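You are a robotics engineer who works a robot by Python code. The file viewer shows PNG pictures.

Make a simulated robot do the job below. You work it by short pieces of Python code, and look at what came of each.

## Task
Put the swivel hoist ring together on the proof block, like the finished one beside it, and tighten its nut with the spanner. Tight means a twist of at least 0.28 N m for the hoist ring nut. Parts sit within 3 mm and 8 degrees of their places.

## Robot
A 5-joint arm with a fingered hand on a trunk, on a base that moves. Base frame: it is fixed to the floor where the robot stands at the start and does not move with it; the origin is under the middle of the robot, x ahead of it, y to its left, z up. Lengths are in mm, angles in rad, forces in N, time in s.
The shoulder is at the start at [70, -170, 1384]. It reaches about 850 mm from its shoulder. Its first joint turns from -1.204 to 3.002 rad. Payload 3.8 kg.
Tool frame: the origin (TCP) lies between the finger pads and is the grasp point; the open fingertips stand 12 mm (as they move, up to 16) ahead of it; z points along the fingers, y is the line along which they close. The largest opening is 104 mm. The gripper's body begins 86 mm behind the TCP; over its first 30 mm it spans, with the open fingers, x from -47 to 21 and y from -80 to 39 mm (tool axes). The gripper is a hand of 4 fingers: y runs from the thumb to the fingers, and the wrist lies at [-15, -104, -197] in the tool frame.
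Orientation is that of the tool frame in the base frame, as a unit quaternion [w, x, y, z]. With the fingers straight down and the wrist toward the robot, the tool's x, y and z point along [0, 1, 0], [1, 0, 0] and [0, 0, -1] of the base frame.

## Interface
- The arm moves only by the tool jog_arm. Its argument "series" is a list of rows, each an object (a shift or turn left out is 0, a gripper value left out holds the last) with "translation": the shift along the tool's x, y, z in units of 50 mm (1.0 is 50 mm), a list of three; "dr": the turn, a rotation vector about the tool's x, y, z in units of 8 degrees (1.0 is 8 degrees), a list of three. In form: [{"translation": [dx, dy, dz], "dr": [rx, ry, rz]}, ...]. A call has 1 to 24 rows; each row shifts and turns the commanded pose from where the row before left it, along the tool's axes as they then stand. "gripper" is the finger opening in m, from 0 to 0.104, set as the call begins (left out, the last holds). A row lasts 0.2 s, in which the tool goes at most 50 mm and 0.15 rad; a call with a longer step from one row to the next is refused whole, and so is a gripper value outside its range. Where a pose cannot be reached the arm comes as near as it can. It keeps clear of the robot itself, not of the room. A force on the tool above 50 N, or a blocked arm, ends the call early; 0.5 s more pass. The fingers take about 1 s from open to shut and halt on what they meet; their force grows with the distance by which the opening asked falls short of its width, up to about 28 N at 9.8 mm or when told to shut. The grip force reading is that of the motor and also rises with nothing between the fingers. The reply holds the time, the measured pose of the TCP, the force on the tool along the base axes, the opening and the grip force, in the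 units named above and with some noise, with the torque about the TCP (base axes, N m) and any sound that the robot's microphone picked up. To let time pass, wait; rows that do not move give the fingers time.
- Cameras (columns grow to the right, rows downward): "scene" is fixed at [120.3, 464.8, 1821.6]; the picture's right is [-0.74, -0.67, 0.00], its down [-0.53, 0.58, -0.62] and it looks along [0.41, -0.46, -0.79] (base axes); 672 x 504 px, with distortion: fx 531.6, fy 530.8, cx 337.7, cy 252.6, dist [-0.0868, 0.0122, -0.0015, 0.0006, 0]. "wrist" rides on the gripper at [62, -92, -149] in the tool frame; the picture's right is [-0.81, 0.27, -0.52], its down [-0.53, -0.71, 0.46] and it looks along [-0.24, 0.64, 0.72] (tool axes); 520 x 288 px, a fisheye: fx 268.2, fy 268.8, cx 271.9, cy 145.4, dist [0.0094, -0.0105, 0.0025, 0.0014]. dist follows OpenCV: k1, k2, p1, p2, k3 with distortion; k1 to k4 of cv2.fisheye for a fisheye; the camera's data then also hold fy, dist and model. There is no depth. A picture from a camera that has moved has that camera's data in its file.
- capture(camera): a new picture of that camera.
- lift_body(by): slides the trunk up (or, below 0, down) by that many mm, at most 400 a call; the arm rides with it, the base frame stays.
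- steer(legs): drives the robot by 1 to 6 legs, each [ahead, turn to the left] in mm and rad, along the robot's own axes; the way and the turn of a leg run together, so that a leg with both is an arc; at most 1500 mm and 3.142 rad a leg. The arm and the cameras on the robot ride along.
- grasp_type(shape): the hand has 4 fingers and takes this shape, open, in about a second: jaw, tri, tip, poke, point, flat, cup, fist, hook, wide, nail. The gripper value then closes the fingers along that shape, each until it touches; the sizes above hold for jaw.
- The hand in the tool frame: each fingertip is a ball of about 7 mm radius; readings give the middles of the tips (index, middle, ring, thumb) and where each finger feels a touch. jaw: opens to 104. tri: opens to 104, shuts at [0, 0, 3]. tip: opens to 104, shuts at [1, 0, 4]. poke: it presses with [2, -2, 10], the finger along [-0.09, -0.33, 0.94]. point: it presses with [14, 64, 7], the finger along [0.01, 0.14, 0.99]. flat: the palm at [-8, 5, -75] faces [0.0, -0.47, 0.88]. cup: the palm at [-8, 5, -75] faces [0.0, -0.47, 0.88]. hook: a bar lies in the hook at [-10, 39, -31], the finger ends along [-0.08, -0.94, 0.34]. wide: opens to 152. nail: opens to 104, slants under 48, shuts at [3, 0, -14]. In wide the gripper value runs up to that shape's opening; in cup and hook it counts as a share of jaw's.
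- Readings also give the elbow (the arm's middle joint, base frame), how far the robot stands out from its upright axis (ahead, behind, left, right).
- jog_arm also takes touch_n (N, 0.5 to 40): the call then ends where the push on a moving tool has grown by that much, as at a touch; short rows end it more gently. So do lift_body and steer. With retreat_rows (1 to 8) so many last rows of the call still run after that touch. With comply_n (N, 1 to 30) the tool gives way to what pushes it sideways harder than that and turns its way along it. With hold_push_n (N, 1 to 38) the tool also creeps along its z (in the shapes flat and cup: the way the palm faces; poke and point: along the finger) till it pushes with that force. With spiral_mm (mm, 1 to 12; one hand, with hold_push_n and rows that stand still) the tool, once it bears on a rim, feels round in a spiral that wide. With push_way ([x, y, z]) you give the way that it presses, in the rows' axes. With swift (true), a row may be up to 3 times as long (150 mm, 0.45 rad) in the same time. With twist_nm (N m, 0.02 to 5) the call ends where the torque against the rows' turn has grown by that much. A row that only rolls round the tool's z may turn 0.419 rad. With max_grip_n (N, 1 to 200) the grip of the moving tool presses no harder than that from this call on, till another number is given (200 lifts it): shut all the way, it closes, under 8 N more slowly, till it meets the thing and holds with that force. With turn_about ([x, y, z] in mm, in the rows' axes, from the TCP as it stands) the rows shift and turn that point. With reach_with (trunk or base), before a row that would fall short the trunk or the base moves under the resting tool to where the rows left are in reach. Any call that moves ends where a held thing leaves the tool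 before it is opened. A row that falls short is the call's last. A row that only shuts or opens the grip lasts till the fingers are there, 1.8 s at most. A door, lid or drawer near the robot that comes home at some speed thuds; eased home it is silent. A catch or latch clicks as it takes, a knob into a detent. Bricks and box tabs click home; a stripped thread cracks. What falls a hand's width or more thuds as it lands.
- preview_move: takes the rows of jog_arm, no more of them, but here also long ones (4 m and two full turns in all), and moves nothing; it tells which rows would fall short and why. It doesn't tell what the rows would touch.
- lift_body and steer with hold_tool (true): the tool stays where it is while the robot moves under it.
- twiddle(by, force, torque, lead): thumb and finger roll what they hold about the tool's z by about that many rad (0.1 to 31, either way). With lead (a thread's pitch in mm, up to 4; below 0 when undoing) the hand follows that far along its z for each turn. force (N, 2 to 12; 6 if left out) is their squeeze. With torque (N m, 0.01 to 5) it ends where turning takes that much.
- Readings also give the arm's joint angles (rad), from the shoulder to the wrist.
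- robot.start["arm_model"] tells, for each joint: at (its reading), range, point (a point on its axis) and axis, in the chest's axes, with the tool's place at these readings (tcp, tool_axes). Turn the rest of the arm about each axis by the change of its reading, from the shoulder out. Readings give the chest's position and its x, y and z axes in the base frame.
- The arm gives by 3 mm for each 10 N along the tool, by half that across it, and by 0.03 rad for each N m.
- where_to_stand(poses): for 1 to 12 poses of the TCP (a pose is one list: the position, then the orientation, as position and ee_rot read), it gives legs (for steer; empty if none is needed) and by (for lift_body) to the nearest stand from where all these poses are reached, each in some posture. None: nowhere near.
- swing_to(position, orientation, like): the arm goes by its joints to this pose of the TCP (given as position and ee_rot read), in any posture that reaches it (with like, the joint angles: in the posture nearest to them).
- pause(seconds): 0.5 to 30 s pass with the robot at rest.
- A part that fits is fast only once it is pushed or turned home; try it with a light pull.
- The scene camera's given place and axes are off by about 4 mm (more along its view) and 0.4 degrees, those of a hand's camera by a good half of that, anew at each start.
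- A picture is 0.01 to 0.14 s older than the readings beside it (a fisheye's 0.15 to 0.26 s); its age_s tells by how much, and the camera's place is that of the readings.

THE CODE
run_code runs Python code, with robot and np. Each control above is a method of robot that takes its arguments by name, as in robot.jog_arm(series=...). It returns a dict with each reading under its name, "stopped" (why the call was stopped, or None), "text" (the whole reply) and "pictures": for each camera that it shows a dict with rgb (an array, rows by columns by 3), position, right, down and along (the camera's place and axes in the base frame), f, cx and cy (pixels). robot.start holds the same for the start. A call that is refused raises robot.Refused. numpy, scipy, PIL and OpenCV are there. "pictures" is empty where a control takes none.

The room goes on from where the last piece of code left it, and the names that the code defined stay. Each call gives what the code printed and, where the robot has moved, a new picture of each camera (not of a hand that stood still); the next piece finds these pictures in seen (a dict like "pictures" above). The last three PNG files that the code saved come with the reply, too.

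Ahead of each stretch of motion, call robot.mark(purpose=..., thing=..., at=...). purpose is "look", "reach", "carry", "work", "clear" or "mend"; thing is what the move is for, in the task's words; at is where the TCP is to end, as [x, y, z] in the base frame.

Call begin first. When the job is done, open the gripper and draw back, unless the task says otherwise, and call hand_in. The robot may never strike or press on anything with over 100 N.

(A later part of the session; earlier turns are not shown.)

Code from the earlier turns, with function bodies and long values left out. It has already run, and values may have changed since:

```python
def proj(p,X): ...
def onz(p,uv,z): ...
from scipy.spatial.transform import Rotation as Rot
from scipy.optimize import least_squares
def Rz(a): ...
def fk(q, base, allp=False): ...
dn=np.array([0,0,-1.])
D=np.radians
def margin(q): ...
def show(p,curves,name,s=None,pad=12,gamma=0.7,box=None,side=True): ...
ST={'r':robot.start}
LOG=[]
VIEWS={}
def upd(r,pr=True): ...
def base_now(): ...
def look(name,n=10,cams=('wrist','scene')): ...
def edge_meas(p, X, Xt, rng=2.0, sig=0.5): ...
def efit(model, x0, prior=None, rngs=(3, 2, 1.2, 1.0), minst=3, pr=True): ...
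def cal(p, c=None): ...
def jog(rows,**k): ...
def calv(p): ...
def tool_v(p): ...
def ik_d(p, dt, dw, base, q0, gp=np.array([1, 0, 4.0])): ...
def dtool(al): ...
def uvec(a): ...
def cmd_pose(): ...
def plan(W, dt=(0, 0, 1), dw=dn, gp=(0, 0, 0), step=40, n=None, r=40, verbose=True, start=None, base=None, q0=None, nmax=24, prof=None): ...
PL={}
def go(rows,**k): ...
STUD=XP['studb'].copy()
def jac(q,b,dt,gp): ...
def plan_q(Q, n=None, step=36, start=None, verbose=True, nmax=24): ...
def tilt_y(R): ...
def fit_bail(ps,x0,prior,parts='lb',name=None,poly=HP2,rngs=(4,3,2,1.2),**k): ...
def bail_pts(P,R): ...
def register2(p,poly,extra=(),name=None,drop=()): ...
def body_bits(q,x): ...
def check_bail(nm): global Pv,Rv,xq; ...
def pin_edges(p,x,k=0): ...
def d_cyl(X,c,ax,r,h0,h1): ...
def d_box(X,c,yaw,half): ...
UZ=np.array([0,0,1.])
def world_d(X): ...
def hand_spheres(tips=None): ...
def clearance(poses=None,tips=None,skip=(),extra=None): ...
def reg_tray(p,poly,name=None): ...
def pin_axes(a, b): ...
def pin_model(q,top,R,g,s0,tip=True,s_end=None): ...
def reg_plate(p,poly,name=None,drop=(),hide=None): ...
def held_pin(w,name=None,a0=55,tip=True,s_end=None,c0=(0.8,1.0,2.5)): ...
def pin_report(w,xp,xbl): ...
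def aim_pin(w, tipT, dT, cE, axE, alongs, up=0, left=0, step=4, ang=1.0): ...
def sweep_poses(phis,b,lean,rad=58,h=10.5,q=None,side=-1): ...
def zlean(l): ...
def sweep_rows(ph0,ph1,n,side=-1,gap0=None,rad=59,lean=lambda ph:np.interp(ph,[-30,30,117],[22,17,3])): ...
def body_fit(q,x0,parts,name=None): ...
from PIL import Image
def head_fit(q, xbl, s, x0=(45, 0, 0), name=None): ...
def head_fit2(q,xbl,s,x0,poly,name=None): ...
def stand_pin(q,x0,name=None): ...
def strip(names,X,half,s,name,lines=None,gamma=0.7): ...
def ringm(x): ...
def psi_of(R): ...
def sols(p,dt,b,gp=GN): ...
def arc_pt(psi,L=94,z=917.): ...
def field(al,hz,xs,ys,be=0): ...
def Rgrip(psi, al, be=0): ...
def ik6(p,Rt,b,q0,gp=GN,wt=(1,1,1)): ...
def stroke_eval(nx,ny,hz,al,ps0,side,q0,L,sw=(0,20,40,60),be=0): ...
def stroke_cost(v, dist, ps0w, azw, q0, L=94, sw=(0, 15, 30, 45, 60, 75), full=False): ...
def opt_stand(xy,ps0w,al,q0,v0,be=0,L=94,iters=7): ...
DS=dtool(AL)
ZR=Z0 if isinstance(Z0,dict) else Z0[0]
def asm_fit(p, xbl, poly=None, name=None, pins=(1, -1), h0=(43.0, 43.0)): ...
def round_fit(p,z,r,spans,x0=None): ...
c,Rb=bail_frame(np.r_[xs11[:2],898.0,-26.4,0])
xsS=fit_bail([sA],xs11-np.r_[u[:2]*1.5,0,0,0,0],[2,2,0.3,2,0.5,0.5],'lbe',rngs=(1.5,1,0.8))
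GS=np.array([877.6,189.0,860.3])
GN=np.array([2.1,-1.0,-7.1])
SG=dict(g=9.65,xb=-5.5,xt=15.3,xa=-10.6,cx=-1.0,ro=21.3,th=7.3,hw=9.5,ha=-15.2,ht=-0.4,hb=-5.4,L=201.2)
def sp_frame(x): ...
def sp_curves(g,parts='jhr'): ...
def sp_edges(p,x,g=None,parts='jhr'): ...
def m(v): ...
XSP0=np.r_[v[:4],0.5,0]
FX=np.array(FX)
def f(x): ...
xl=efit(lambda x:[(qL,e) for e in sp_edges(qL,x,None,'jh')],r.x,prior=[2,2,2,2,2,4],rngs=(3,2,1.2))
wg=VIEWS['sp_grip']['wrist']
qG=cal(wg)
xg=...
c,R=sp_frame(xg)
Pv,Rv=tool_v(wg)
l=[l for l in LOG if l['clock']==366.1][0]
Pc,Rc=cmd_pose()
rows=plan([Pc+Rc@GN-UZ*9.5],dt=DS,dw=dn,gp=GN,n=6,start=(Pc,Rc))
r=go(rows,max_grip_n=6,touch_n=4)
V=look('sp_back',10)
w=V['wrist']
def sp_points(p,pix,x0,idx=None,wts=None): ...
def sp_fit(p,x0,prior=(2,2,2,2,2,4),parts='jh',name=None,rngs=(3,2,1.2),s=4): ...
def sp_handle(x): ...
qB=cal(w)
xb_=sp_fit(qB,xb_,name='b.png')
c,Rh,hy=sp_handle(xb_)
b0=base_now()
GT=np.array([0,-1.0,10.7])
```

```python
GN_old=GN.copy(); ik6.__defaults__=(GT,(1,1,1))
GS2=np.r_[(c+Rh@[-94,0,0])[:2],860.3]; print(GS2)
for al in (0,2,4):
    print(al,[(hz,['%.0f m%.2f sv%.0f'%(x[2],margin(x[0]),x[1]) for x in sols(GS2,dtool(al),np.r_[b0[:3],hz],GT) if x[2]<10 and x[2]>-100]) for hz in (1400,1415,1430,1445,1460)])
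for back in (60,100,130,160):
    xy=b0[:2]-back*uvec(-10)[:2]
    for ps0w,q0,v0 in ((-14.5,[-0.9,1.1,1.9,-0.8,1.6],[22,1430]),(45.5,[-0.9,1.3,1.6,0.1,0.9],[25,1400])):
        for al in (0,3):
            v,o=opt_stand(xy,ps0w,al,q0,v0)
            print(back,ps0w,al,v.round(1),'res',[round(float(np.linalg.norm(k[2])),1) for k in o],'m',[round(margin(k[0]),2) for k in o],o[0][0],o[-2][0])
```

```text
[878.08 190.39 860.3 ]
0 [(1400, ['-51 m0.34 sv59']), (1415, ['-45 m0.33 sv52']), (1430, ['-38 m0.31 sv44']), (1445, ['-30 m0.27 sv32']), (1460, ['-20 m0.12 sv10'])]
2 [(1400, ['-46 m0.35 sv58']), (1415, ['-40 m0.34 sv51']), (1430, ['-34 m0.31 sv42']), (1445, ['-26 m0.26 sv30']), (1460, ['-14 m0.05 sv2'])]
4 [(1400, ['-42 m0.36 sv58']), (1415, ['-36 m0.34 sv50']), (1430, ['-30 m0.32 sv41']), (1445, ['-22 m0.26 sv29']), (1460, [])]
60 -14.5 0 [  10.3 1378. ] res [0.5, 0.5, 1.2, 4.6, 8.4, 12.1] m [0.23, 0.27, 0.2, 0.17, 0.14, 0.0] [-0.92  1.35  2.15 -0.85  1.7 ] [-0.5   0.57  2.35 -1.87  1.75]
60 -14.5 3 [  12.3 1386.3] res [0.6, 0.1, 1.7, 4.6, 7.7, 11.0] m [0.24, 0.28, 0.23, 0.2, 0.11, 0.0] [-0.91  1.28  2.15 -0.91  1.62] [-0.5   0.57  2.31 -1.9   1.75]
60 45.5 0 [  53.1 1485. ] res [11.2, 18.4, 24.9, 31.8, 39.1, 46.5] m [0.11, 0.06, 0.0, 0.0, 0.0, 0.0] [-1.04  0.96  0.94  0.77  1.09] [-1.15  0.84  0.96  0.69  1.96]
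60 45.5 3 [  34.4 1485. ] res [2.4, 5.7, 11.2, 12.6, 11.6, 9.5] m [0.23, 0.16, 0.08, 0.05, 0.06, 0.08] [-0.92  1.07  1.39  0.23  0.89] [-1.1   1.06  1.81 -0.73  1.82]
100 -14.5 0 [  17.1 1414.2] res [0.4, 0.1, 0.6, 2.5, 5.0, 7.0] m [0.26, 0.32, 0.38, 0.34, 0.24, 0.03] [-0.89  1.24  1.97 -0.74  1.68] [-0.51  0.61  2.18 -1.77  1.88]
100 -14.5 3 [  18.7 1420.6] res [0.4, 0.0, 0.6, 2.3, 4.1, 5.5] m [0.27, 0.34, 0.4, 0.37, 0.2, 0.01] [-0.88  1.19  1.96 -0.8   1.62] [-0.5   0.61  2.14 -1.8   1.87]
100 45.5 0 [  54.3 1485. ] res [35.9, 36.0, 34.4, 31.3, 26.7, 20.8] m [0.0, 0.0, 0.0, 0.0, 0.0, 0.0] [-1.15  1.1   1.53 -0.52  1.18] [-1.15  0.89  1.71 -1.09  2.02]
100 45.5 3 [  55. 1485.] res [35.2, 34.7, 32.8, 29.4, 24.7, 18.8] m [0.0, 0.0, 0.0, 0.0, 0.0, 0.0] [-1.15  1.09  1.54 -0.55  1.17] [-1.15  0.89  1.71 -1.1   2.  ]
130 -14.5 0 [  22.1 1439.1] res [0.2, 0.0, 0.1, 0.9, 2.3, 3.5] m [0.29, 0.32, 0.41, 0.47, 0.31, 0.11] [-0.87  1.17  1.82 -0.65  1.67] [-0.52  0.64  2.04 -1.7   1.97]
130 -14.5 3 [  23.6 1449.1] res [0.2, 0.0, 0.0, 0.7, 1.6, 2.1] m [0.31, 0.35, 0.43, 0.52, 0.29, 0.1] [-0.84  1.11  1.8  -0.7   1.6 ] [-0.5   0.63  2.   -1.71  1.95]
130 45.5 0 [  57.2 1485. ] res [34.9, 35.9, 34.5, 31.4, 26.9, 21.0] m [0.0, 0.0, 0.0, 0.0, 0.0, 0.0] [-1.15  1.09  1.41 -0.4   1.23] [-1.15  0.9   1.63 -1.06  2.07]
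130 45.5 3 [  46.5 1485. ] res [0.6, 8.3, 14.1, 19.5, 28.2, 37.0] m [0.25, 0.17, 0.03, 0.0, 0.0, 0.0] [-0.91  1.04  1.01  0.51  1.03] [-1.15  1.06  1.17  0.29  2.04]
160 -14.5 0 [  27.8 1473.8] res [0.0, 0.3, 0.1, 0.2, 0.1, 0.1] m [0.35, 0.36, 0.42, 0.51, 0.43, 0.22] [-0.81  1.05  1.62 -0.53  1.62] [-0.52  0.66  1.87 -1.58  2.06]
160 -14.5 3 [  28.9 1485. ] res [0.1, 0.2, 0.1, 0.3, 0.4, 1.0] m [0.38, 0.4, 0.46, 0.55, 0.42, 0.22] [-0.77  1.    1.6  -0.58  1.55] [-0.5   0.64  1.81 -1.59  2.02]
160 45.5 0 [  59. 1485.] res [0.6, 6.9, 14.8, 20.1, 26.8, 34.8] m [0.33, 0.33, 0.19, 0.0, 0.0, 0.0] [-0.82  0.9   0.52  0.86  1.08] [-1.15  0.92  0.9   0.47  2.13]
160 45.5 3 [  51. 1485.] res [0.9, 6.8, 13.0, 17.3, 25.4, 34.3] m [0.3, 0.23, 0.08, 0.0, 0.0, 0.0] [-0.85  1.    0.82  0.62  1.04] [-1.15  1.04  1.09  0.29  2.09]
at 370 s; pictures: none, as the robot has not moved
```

```python
r=jog([ZR]*3,gripper=0.031)
r=upd(robot.lift_body(by=float(1428-base_now()[3])))
r=upd(robot.grasp_type(shape='tri'))
b0=base_now()
qg,e,sv=ik_d(GS2,UZ,dn,b0,np.array([0.5,0.8,0.35,-1.2,1.4]),GT); print(qg,psi_of(fk(qg,b0)[1]),e)
qpre,e,sv=ik_d(GS2+UZ*24,UZ,dn,b0,qg,GT); print(qpre,psi_of(fk(qpre,b0)[1]),e)
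rows=plan_q([qpre],step=25); print(robot.preview_move(series=rows)['text'][:80])
print([round(float((P+R@GT)[2])) for P,R in PL['poses']])
```

```text
t 371.5 P [878.5 186.4 860.8] yaw -27.3 z [-0.16 -0.31 -0.94] F [-0.6  0.2 -0.2] T [ 0.02 -0.05  0.01] w 30.0 gf 0.1 stop None
   q [ 0.46  0.83  0.67 -1.42  1.16] chest [ 126.    51.2 1319.3] hd 74.3 tips [[1.8, 22.3, -13.2], [-9.0, -4.1, -48.1], [-25.1, -7.5, -54.5], [2.4, -24.2, -14.7]]
   >> mean force: [-0.14, 0.04, 0.45]
   >> joints allow a turn about the tool's z of: [0.0, 0.0]
t 373.3 P [878.5 187.9 968.5] yaw -27.3 z [-0.16 -0.31 -0.94] F [-0.2 -0.1  0.7] T [ 0.   -0.02 -0.01] w 30.0 gf 0.0 stop None
   q [ 0.46  0.83  0.67 -1.43  1.16] chest [ 126.2   51.7 1426.4] hd 74.3 tips [[1.8, 22.3, -13.2], [-9.0, -3.8, -47.0], [-25.1, -7.5, -54.5], [2.4, -24.2, -14.7]]
t 374.2 P [881.5 186.2 967.9] yaw -27.3 z [-0.16 -0.31 -0.94] F [-0.1  0.7  0.4] T [-0.01  0.02  0.01] w 93.2 gf 0.0 stop None
   q [ 0.46  0.83  0.67 -1.43  1.16] chest [ 125.1   50.2 1426.1] hd 74.3 tips [[8.0, 55.7, 3.0], [-9.6, 53.7, 4.5], [-25.1, -7.5, -54.5], [0.9, -56.3, 3.3]]
[ 0.47  0.74  0.36 -0.97  1.58] -38.902951277314216 4.547473508864641e-13
[ 0.52  0.76  0.38 -1.13  1.68] -48.996889087434525 1.1368683772161603e-13
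rows 9 max step 11.3 mm 0.075 rad margin 0.34
  path [[881, 187, 965], [881, 187, 958], [882, 188, 947], [882, 189, 936], [882, 189, 925], [881, 190, 915], [880, 190, 904], [879, 190, 898], [879, 190, 895]]
every row is in reach
fingertips at the last pose, as now bent (base frame): [[9
[955, 948, 936, 925, 914, 904, 894, 887, 884]
at 374 s; pictures: scene, wrist
```

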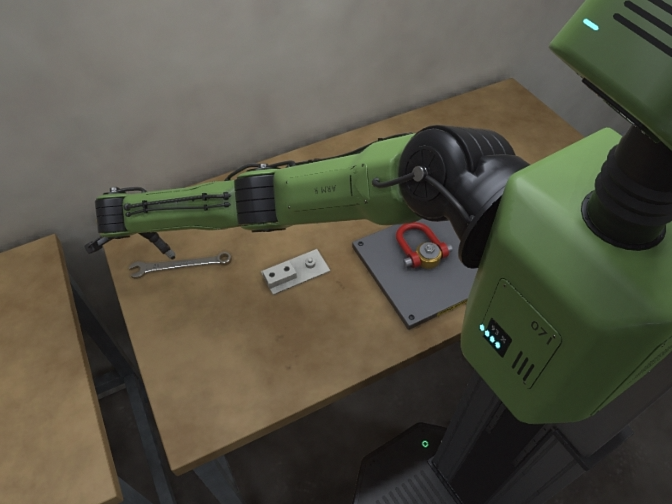

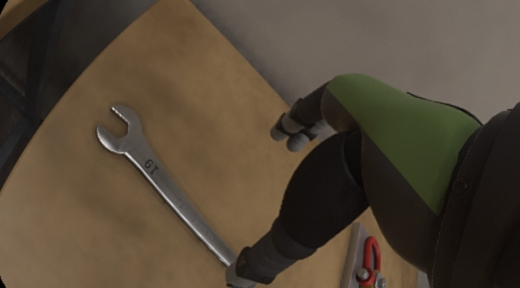

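```python
V=look('sp_hi',16); w=V['wrist']; qH=cal(w); sA=cal(V['scene'])
c_=onz(qH,np.array([[126.5,136],[110.5,108]],float),868.0); print(c_)
xh_=sp_fit(qH,np.array([936,265,868,66,0.5,0]),prior=(4,4,0.3,4,0.2,0.2),name='b.png',rngs=(5,3,2,1.2),s=5)
c,Rh,hy=sp_handle(xh_); print('handle yaw',hy,'grasp',c+Rh@[-94,0,0])
xsS=fit_bail([sA],xsS,[2,2,0.3,2,0.5,0.5],'lbe',rngs=(1.5,1,0.8)); print(asm_fit(sA,xsS,None,'a2.png'),Rb.T@(xsS[:3]-np.r_[STUD[:2],898]))
```

```text
[[931.26 254.69 868.  ]
 [951.36 274.78 868.  ]]
fit [937.21 263.55 868.    66.55   0.51   0.  ] rms 0.55 px n 35
handle yaw 52.05010974330737 grasp [879.41 189.43 868.81]
fit [ 461.22 -190.12  897.89  -25.85    5.17    0.11] rms 0.23 px n 89
fit [44.08 42.61] rms 0.18 px n 26
[44.08 42.61] [ 0.4   0.07 -0.11]
at 378 s; pictures: b.png, a2.png
```

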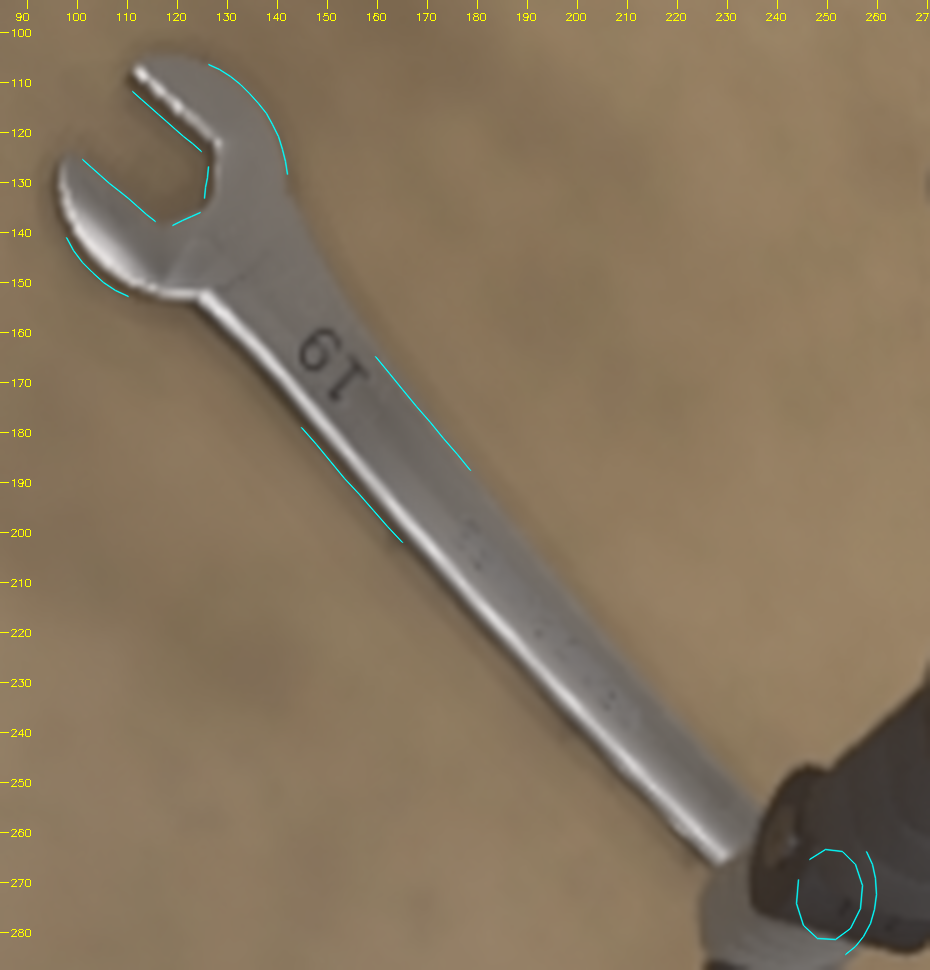

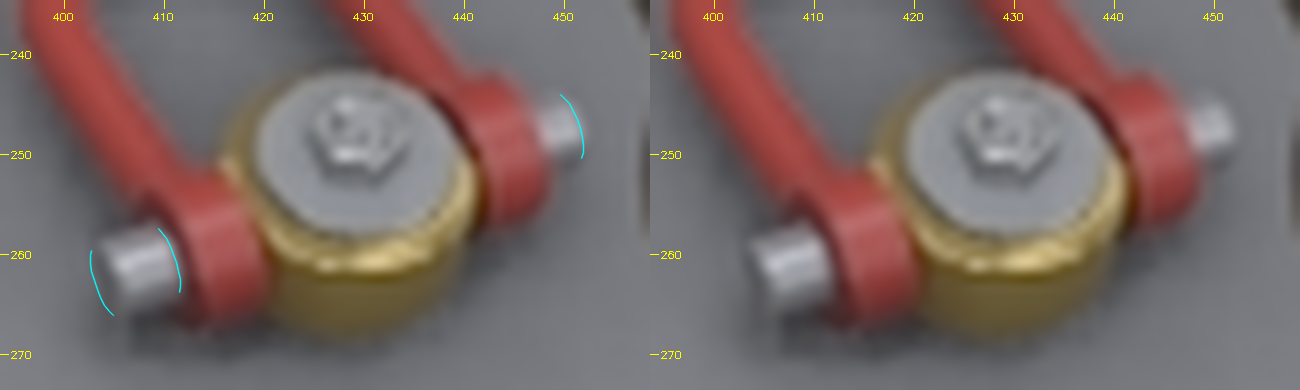

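```python
GS2=np.array([879.2,189.5,860.3])
qpre,e,sv=ik_d(GS2+UZ*13,UZ,dn,b0,qg,GT)
rows=plan_q([qpre],step=22)
robot.mark(purpose='reach',thing='spanner',at=[879.,189.,871.])
r=go(rows,gripper=0.033)
upd(robot.pause(seconds=0.5),pr=False)
V=look('sp2_pre',10); w=V['wrist']; q=cal(w)
xs_=sp_fit(q,xh_,prior=(3,3,0.3,3,0.2,0.2),name='b.png',rngs=(4,3,2,1.2),s=5)
c,Rh,hy=sp_handle(xs_); Pv,Rv=tool_v(w); print('handle yaw',hy,'psi',psi_of(Rv),Rv[:,2])
for k in (0,1,3): print(Rh.T@(Pv+Rv@np.array(ST['r']['fingertips'][k])-c))
```

```text
rows 9 max step 13.0 mm 0.066 rad margin 0.33
  path [[881, 187, 965], [882, 187, 956], [883, 188, 943], [884, 188, 931], [883, 189, 918], [883, 189, 906], [882, 189, 895], [880, 189, 887], [880, 189, 884]]
t 382.3 P [878.6 189.5 882.5] yaw -44.4 z [-0.   -0.01 -1.  ] F [-0.6  0.1  0.1] T [-0.02  0.04 -0.02] w 33.7 gf 0.1 stop None
   q [ 0.49  0.75  0.38 -1.07  1.64] chest [ 125.3   50.2 1426.2] hd 74.3 tips [[8.9, 23.2, 4.0], [-9.1, 24.2, 3.2], [-25.1, -7.0, -56.4], [0.6, -25.5, 3.3]]
   >> joints allow a turn about the tool's z of: [0.0, 0.0]
fit [938.66 262.44 868.05  66.5    0.5   -0.02] rms 0.43 px n 44
handle yaw 51.99554777132674 psi -44.30602562621708 [ 0. -0. -1.]
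[-89.73 -21.11   9.45]
[-107.74  -20.13   10.08]
[-92.64  28.21  10.08]
at 383 s; pictures: scene, wrist, b.png
```

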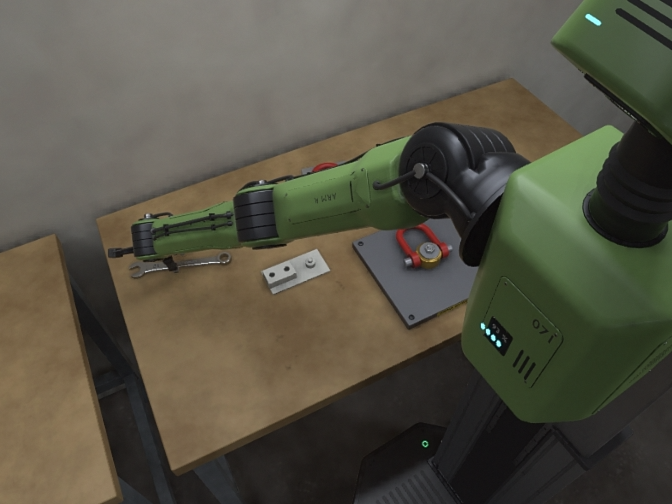

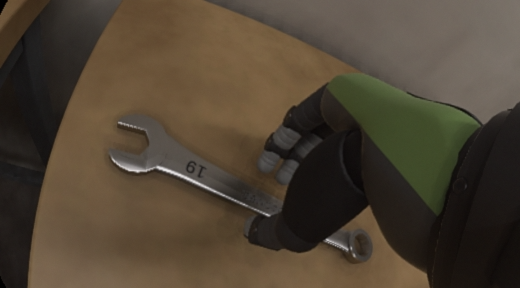

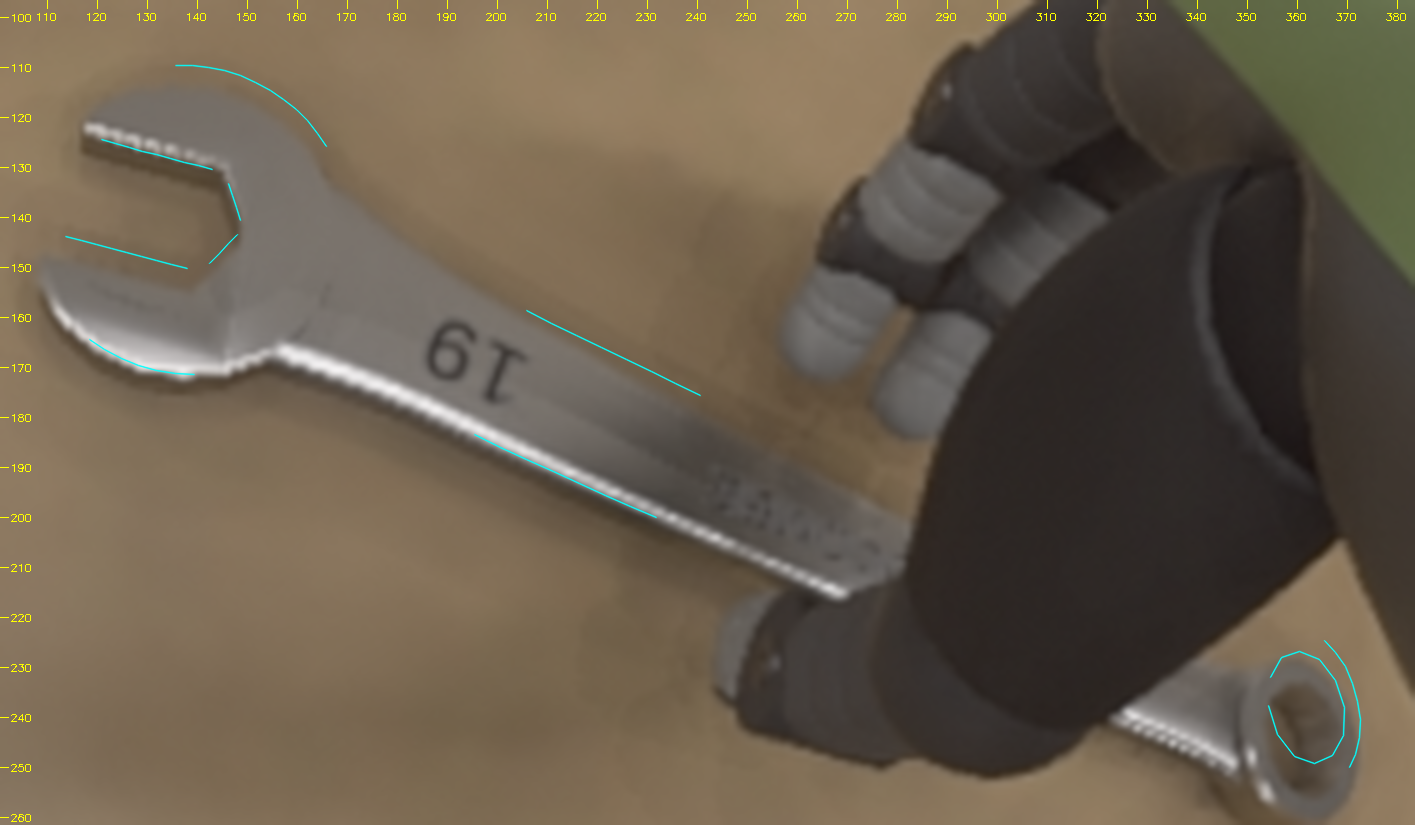

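```python
xs_=sp_fit(q,xs_+np.r_[Rh[:2,1]*2.5,0,0,0,0],prior=(2,2,0.3,2,0.2,0.2),name='b.png',rngs=(1.5,1.2,1.0),s=4)
c,Rh,hy=sp_handle(xs_); print('handle yaw',hy)
for k in (0,1,3): print(Rh.T@(Pv+Rv@np.array(ST['r']['fingertips'][k])-c))
GS3=np.r_[(c+Rh@[-94.5,0,0])[:2],860.3]; Pc,Rc=cmd_pose(); off=(Pc+Rc@GT)-(Pv+Rv@GT); print(GS3,off); off[2]=0
rows=plan([GS3+off+UZ*5,GS3+off-UZ*1.5],dt=UZ,dw=dn,gp=GT,n=8,r=2,start=(Pc,Rc))
r=go(rows,touch_n=2.5)
upd(robot.pause(seconds=0.5))
V=look('sp2_at',10); w=V['wrist']; q=cal(w)
xs2_=sp_fit(q,xs_,prior=(2,2,0.3,2,0.2,0.2),name='a.png',rngs=(2,1.2,1.0),s=4)
c,Rh,hy=sp_handle(xs2_); Pv,Rv=tool_v(w); print('handle yaw',hy,'psi',psi_of(Rv),Rv[:,2])
for k in (0,1,3): print(Rh.T@(Pv+Rv@np.array(ST['r']['fingertips'][k])-c))
```

```text
fit [935.92 264.2  868.    66.67   0.5   -0.01] rms 0.26 px n 62
handle yaw 52.16479231178542
[-89.5  -24.08   9.5 ]
[-107.51  -23.04   10.13]
[-92.27  25.25  10.12]
[877.96 189.57 860.3 ] [1.34 0.13 1.01]
rows 8 max step 2.3 mm 0.022 rad ik err 0.00 end q [ 0.47  0.74  0.34 -0.93  1.56] margin 0.31 yaw -37.3
t 384.9 P [878.8 188.6 871.9] yaw -38.2 z [ 0. -0. -1.] F [0.  0.  0.2] T [ 0.04  0.   -0.02] w 33.9 gf 0.1 stop stopped in row 8: the force on the tool changed by as much as was asked; the commanded pose now lies on the row's line, as far along as the tool got
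   q [ 0.47  0.74  0.35 -0.95  1.57] chest [ 125.7   51.  1428.5] hd 74.3 tips [[8.1, 24.1, 3.8], [-9.0, 23.1, 4.3], [-25.1, -7.0, -56.4], [0.6, -25.5, 3.3]]
   >> touch: [-, -, -, [3.9, -28.0, 11.8]]
   >> joints allow a turn about the tool's z of: [0.0, 0.0]
   >> stopped in row 8: the force on the tool changed by as much as was asked; the commanded pose now lies on the row's line, as far along as the tool got
t 385.4 P [879.  188.8 871.9] yaw -37.8 z [ 0. -0. -1.] F [-0.2  0.3  1.1] T [0.02 0.02 0.  ] w 33.9 gf 0.1 stop None
   q [ 0.47  0.74  0.35 -0.95  1.56] chest [ 125.5   51.  1428.5] hd 74.3 tips [[8.1, 24.1, 3.8], [-9.0, 23.1, 4.3], [-25.1, -7.0, -56.4], [0.6, -25.5, 3.3]]
   >> mean force: [-0.07, -0.18, 1.35]
   >> touch: [-, -, -, [4.9, -28.1, 12.2]]
fit [938.23 264.57 868.    66.6    0.5   -0.02] rms 0.21 px n 60
handle yaw 52.102043620333795 psi -37.6795606623919 [ 0. -0. -1.]
[-86.02 -24.84  -0.16]
[-103.12  -23.91   -0.77]
[-93.71  24.73   0.32]
at 385 s; pictures: scene, wrist, b.png, a.png
```

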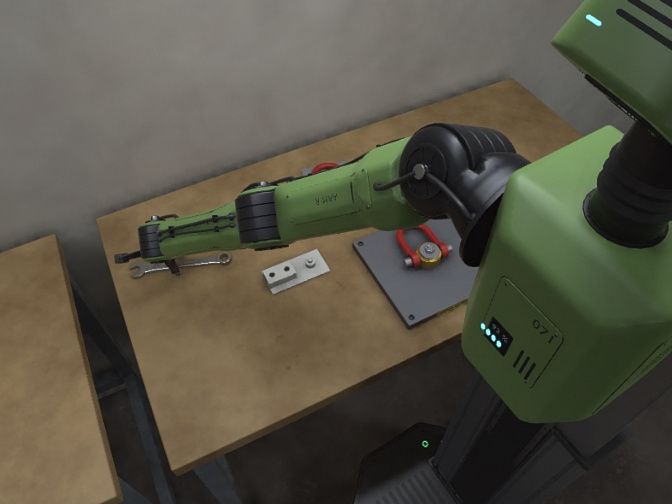

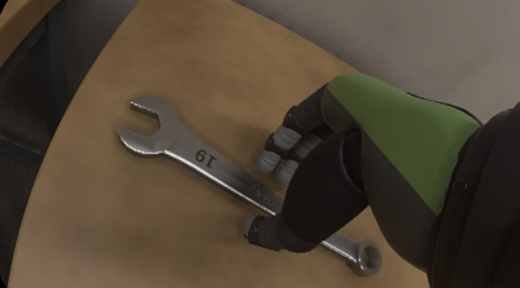

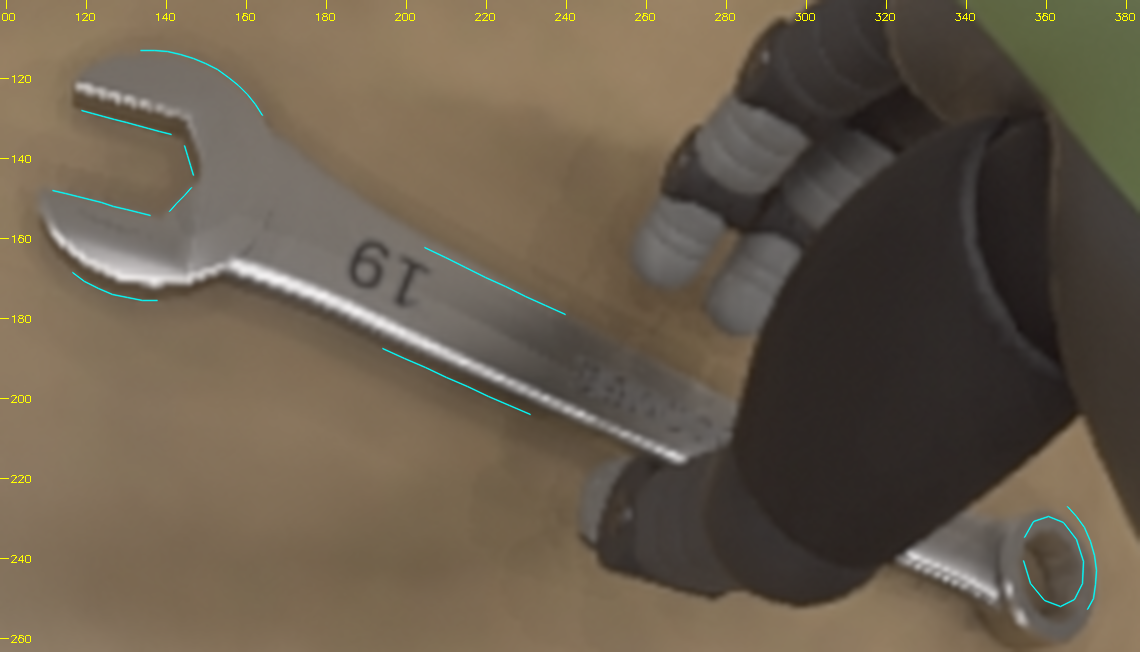

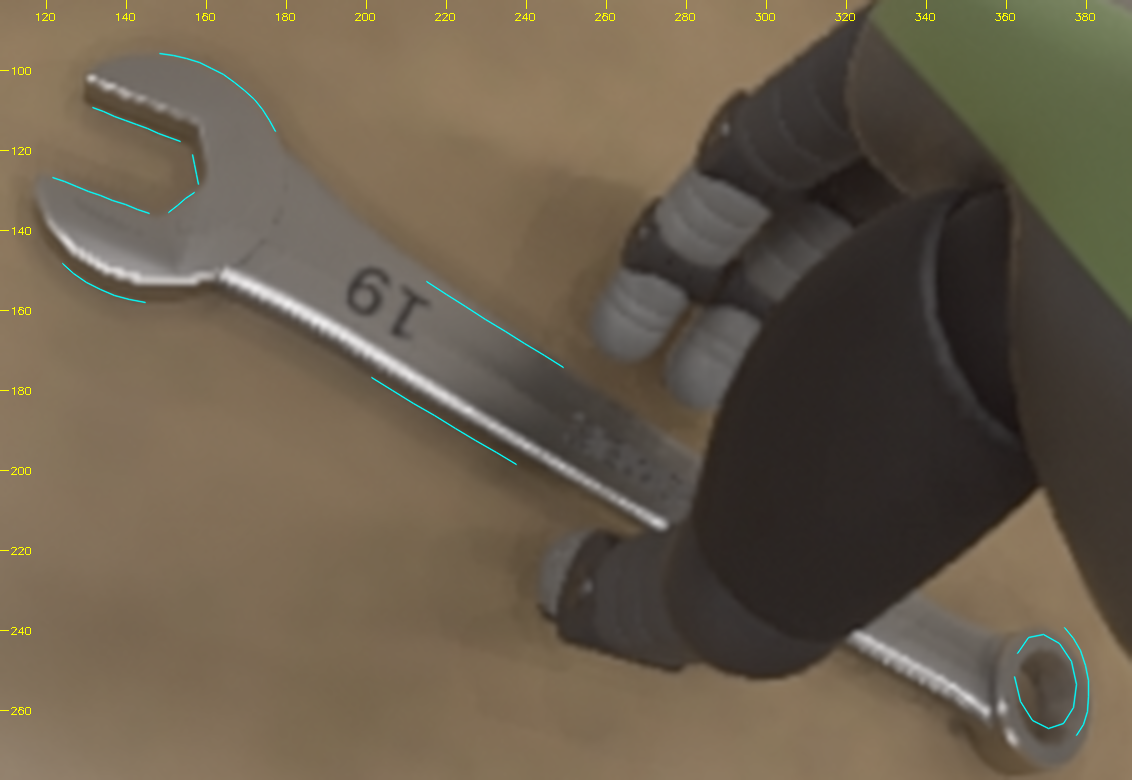

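```python
r=jog([ZR]*6,gripper=0.0,max_grip_n=10,hold_push_n=3)
V=look('sp2_grip',10); w=V['wrist']; q=cal(w)
xs3_=sp_fit(q,xs2_,prior=(2,2,1,2,1,3),name='a.png',rngs=(2,1.2,1.0),s=4)
def grip_report(w,x):
    c,Rh,hy=sp_handle(x); Pv,Rv=tool_v(w); print('handle yaw %.1f psi %.1f'%(hy,psi_of(Rv)),'handle dir in tool',Rv.T@Rh[:,0],'normal in tool',Rv.T@Rh[:,2],'jaw in tool',Rv.T@(c-Pv))
    T=ST['r'].get('touch') or [None]*4
    for k in (0,1,3): print('  tip',Rh.T@(Pv+Rv@np.array(ST['r']['fingertips'][k])-c),'touch',None if T[k] is None else Rh.T@(Pv+Rv@np.array(T[k])-c))
grip_report(w,xs3_)
```

```text
t 387.1 P [881.8 189.9 873. ] yaw -37.8 z [ 0. -0. -1.] F [0.4 0.7 4.8] T [-0.01  0.01 -0.02] w 13.7 gf 5.0 stop None
   q [ 0.47  0.74  0.35 -0.95  1.56] chest [ 125.1   50.2 1429.2] hd 74.3 tips [[8.8, 14.5, 3.7], [-8.8, 12.9, 3.7], [-24.8, -6.5, -60.6], [-0.4, -16.9, 3.2]]
   >> mean force: [-0.64, 0.43, 3.16]
   >> touch: [[9.5, 9.4, 5.9], [-9.6, 8.0, 6.2], -, [0.9, -12.5, 5.4]]
   >> joints allow a turn about the tool's z of: [0.0, 0.0]
fit [938.75 264.26 868.06  66.62   0.5    0.02] rms 0.10 px n 23
handle yaw 52.1 psi -37.7 handle dir in tool [1.   0.   0.01] normal in tool [ 0.01 -0.   -1.  ] jaw in tool [94.59  1.23  4.36]
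  tip [-85.75 -13.5   -0.15] touch [-85.05  -8.39  -2.33]
  tip [-103.36  -11.94   -0.31] touch [-104.15   -7.04   -2.81]
  tip [-95.04  17.88   0.32] touch [-93.71  13.49  -1.87]
at 387 s; pictures: scene, wrist, a.png
```

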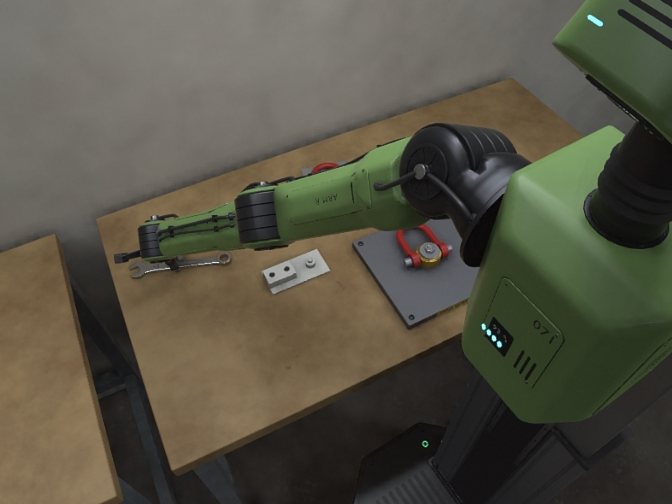

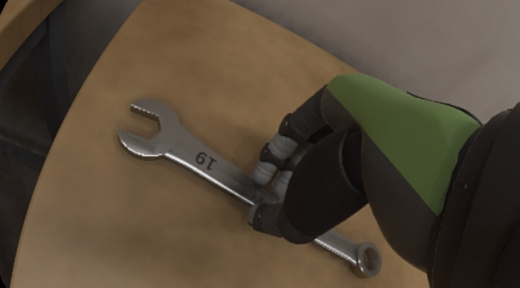

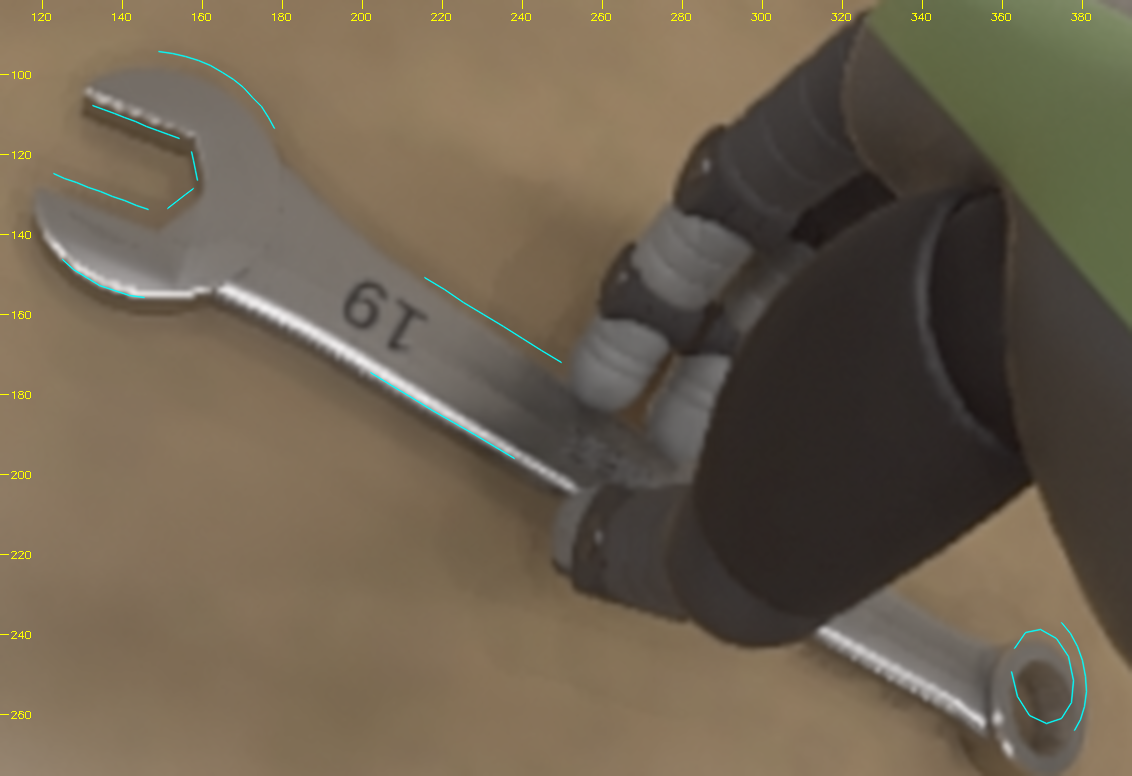

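```python
def sp_multi(p,x0,prior=(2,2,1.5,2,1.5,3),name=None,parts='jh',span=3.0,s=4):
    c,R=sp_frame(x0); res=[]
    for dy in np.arange(-span,span+0.1,1.5):
        for dx in (-1.5,1.5):
            xx=np.array(x0,float); xx[:3]+=R[:,1]*dy+R[:,0]*dx
            m=lambda x:[(p,e) for e in sp_edges(p,x,None,parts)]
            x=efit(m,xx,prior=list(prior),rngs=(2,1.2,1.0),pr=False,minst=2)
            sc=np.mean(np.concatenate([np.minimum(edge_meas(pp,X,Xt,0.6)[2],8) for pp,(X,Xt) in m(x)])); res.append((sc,x))
    res.sort(key=lambda t:-t[0]); x=res[0][1]; print('scores',[round(float(s_),1) for s_,_ in res[:5]],x)
    if name: show(p,[X for X,_ in sp_edges(p,x)],name,side=False,s=s)
    return x
xs3_=sp_multi(q,xs2_); grip_report(w,xs3_); Pg_,Rg_=tool_v(w); c,R=sp_frame(xs3_); SPT=(Rg_.T@(c-Pg_),Rg_.T@R)
def sp_guess(w,T=None):
    T=T or SPT; Pv,Rv=tool_v(w); R=Rv@T[1]; e=Rot.from_matrix(R).as_euler('ZYX',degrees=True); return np.r_[Pv+Rv@T[0],e]
r=jog([ZR]*3,gripper=0.0,max_grip_n=12,hold_push_n=2)
```

```text
scores [6.7, 6.7, 5.7, 5.7, 4.1] [935.98 264.58 867.13  66.46   0.25   0.28]
handle yaw 52.0 psi -37.7 handle dir in tool [1.   0.01 0.01] normal in tool [ 0.01  0.   -1.  ] jaw in tool [93.14 -1.15  5.29]
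  tip [-84.27 -16.11   1.14] touch [-83.58 -11.01  -1.08]
  tip [-101.87  -14.6     1.02] touch [-102.69   -9.72   -1.5 ]
  tip [-93.64  15.24   1.47] touch [-92.3   10.84  -0.71]
t 387.9 P [882.2 190.  873.3] yaw -37.8 z [ 0. -0. -1.] F [0.1 0.5 1.9] T [0.02 0.01 0.  ] w 15.8 gf 5.0 stop None
   q [ 0.47  0.74  0.35 -0.95  1.56] chest [ 125.4   50.3 1429.2] hd 74.3 tips [[8.3, 13.3, 4.0], [-8.9, 11.8, 4.3], [-25.1, -6.2, -61.8], [-0.1, -16.1, 2.2]]
   >> mean force: [-0.52, 0.41, 2.82]
   >> touch: [[8.5, 7.3, 7.1], [-9.7, 8.2, 6.0], -, [0.6, -12.2, 6.8]]
   >> joints allow a turn about the tool's z of: [0.0, 0.0]
at 388 s; pictures: scene, wrist
```

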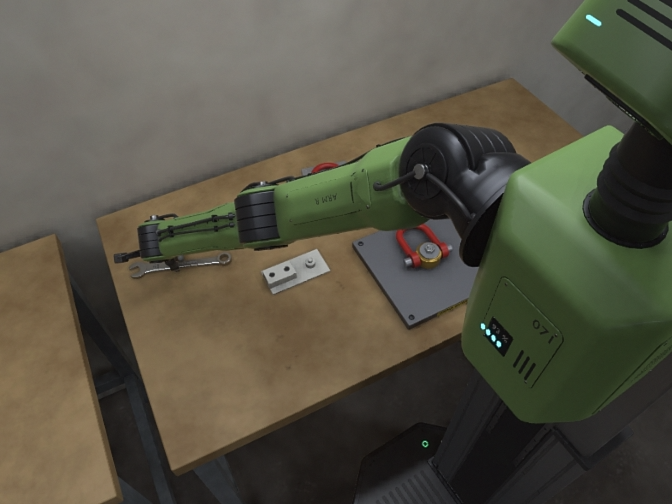

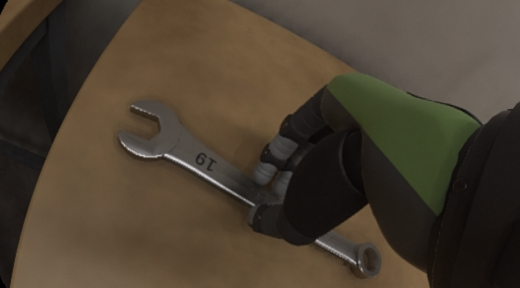

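```python
robot.mark(purpose='carry',thing='spanner',at=[440.,-283.,928.])
r=upd(robot.lift_body(by=8.0))
upd(robot.pause(seconds=0.8))
V=look('sp2_lift',10); w=V['wrist']; q=cal(w)
xs4_=sp_multi(q,sp_guess(w),name='a.png'); grip_report(w,xs4_)
```

```text
t 389.0 P [881.  189.4 879.9] yaw -37.6 z [ 0. -0. -1.] F [ 0.1  0.5 -0.6] T [-0.03  0.    0.02] w 3.5 gf 0.0 stop the held thing left the tool; the commanded pose is now the measured one
   q [ 0.47  0.74  0.35 -0.94  1.56] chest [ 126.7   50.  1437.2] hd 74.3 tips [[9.5, 7.9, 4.3], [-8.9, 7.1, 4.2], [-25.2, -7.1, -55.7], [-0.2, -10.4, 3.0]]
   >> stopped: the held thing left the tool; the commanded pose is now the measured one
t 389.8 P [880.8 189.7 880. ] yaw -37.6 z [ 0. -0. -1.] F [ 0.5 -0.3  0.7] T [0.   0.02 0.02] w 0.1 gf 12.0 stop None
   q [ 0.47  0.74  0.35 -0.94  1.56] chest [ 126.6   50.  1437.2] hd 74.3 tips [[8.3, 2.8, 3.7], [-10.9, 2.4, 2.9], [-25.1, -7.0, -58.5], [-0.1, -2.4, 1.6]]
   >> mean force: [-0.2, 0.24, 0.32]
scores [6.2, 5.8, 4.6, 4.2, 4.2] [935.22 264.34 870.6   66.54   0.46   1.35]
handle yaw 52.0 psi -37.6 handle dir in tool [1.   0.01 0.01] normal in tool [ 0.01  0.02 -1.  ] jaw in tool [93.12 -2.48  9.25]
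  tip [-84.86  -5.66   4.53] touch None
  tip [-104.07   -5.35    5.06] touch None
  tip [-93.31  -0.47   6.41] touch None
at 390 s; pictures: scene, wrist, a.png
```

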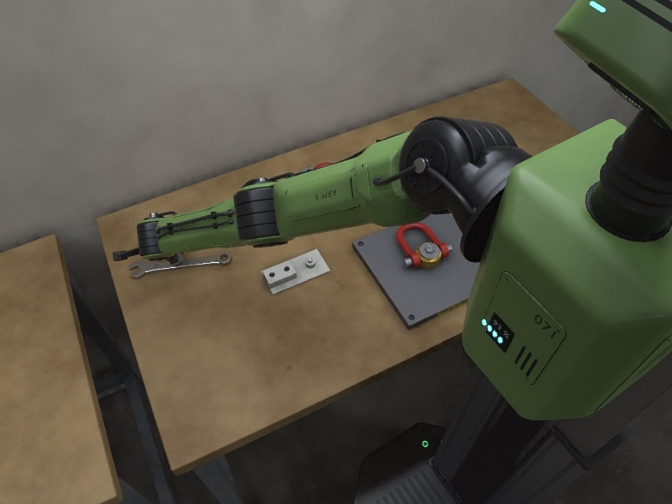

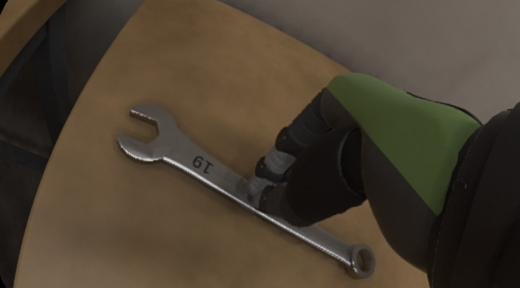

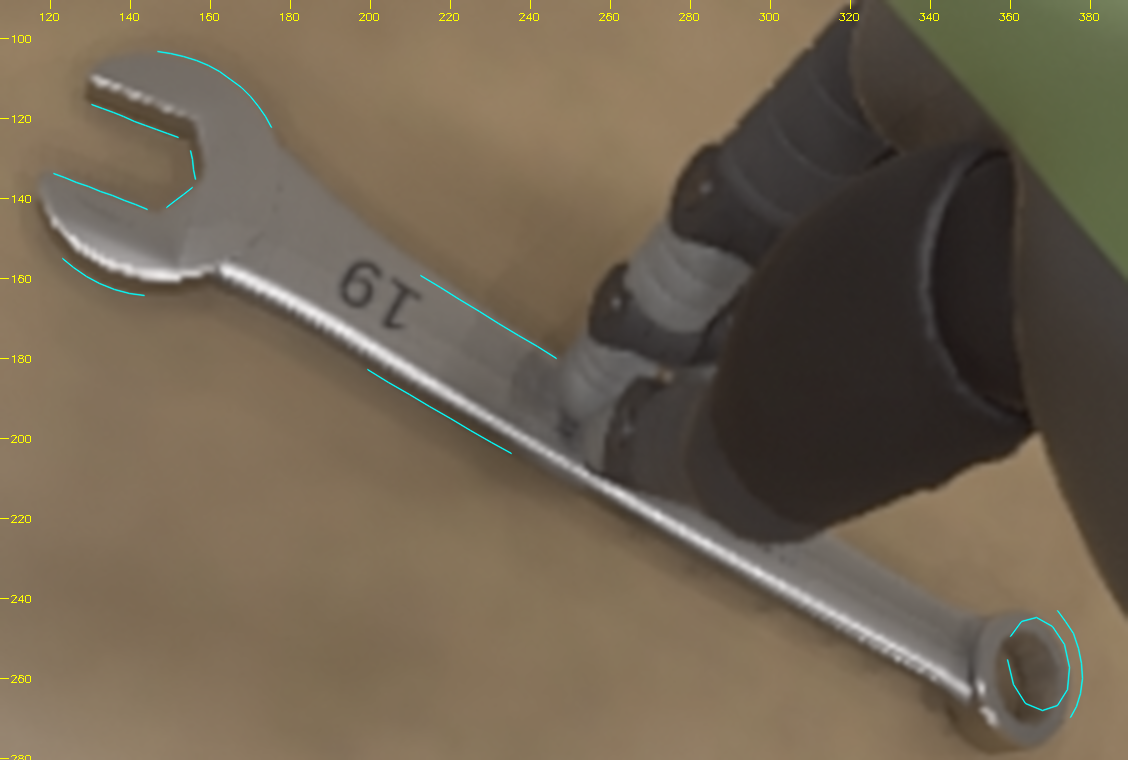

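```python
robot.mark(purpose='mend',thing='spanner',at=[880.,189.,854.])
r=upd(robot.lift_body(by=7.0))
r=upd(robot.grasp_type(shape='nail'))
GN=np.array([2.1,-1.0,-7.1])
r=jog([ZR]*4,gripper=0.031)
V=look('sp3_pre',10); w=V['wrist']; q=cal(w)
xs5_=sp_multi(q,np.r_[936,264.3,868,66.5,0.5,0],prior=(2,2,0.2,2,0.2,0.2),name='a.png'); grip_report(w,xs5_)
c,Rh,hy=sp_handle(xs5_); Pv,Rv=tool_v(w); print('GN in handle',Rh.T@(Pv+Rv@GN-c),Pv+Rv@GN)
```

```text
t 390.7 P [880.7 189.8 886.3] yaw -37.6 z [ 0. -0. -1.] F [-0.4  0.2 -0.3] T [0.02 0.   0.01] w 0.1 gf 12.1 stop None
   q [ 0.47  0.74  0.36 -0.96  1.56] chest [ 126.4   50.3 1442.5] hd 74.3 tips [[7.1, 3.6, 4.4], [-10.9, 2.4, 2.9], [-25.0, -5.6, -65.2], [-0.1, -2.4, 1.6]]
t 391.6 P [880.5 189.9 886.4] yaw -37.6 z [ 0. -0. -1.] F [ 0.5  0.3 -0.6] T [-0.01  0.01 -0.01] w 95.8 gf 0.1 stop None
   q [ 0.47  0.74  0.36 -0.96  1.56] chest [ 126.2   50.3 1442.5] hd 74.3 tips [[1.8, 53.6, 4.6], [-9.5, -4.4, -44.3], [-25.6, -6.4, -55.9], [-0.2, -55.0, 3.0]]
t 394.0 P [880.6 189.9 886.3] yaw -37.6 z [ 0. -0. -1.] F [-0.1  0.5 -0.1] T [ 0.01  0.01 -0.02] w 30.0 gf 0.0 stop None
   q [ 0.47  0.74  0.36 -0.96  1.56] chest [ 126.3   50.3 1442.5] hd 74.3 tips [[1.7, 22.8, -13.8], [-9.1, -4.3, -46.9], [-25.1, -6.5, -55.1], [1.8, -22.9, -14.8]]
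   >> mean force: [0.19, -0.02, -0.01]
   >> joints allow a turn about the tool's z of: [0.0, 0.0]
scores [6.6, 6.5, 6.0, 5.8, 5.8] [936.89 265.07 868.    66.42   0.5    0.01]
handle yaw 51.9 psi -37.7 handle dir in tool [1.   0.01 0.  ] normal in tool [ 0.  0. -1.] jaw in tool [93.63 -1.15 18.77]
  tip [-91.92 -24.49  32.2 ] touch None
  tip [-103.02    2.56   65.25] touch None
  tip [-92.1   21.21  33.18] touch None
GN in handle [-91.64  -0.69  25.49] [881.01 192.72 894.27]
at 394 s; pictures: scene, wrist, a.png
```

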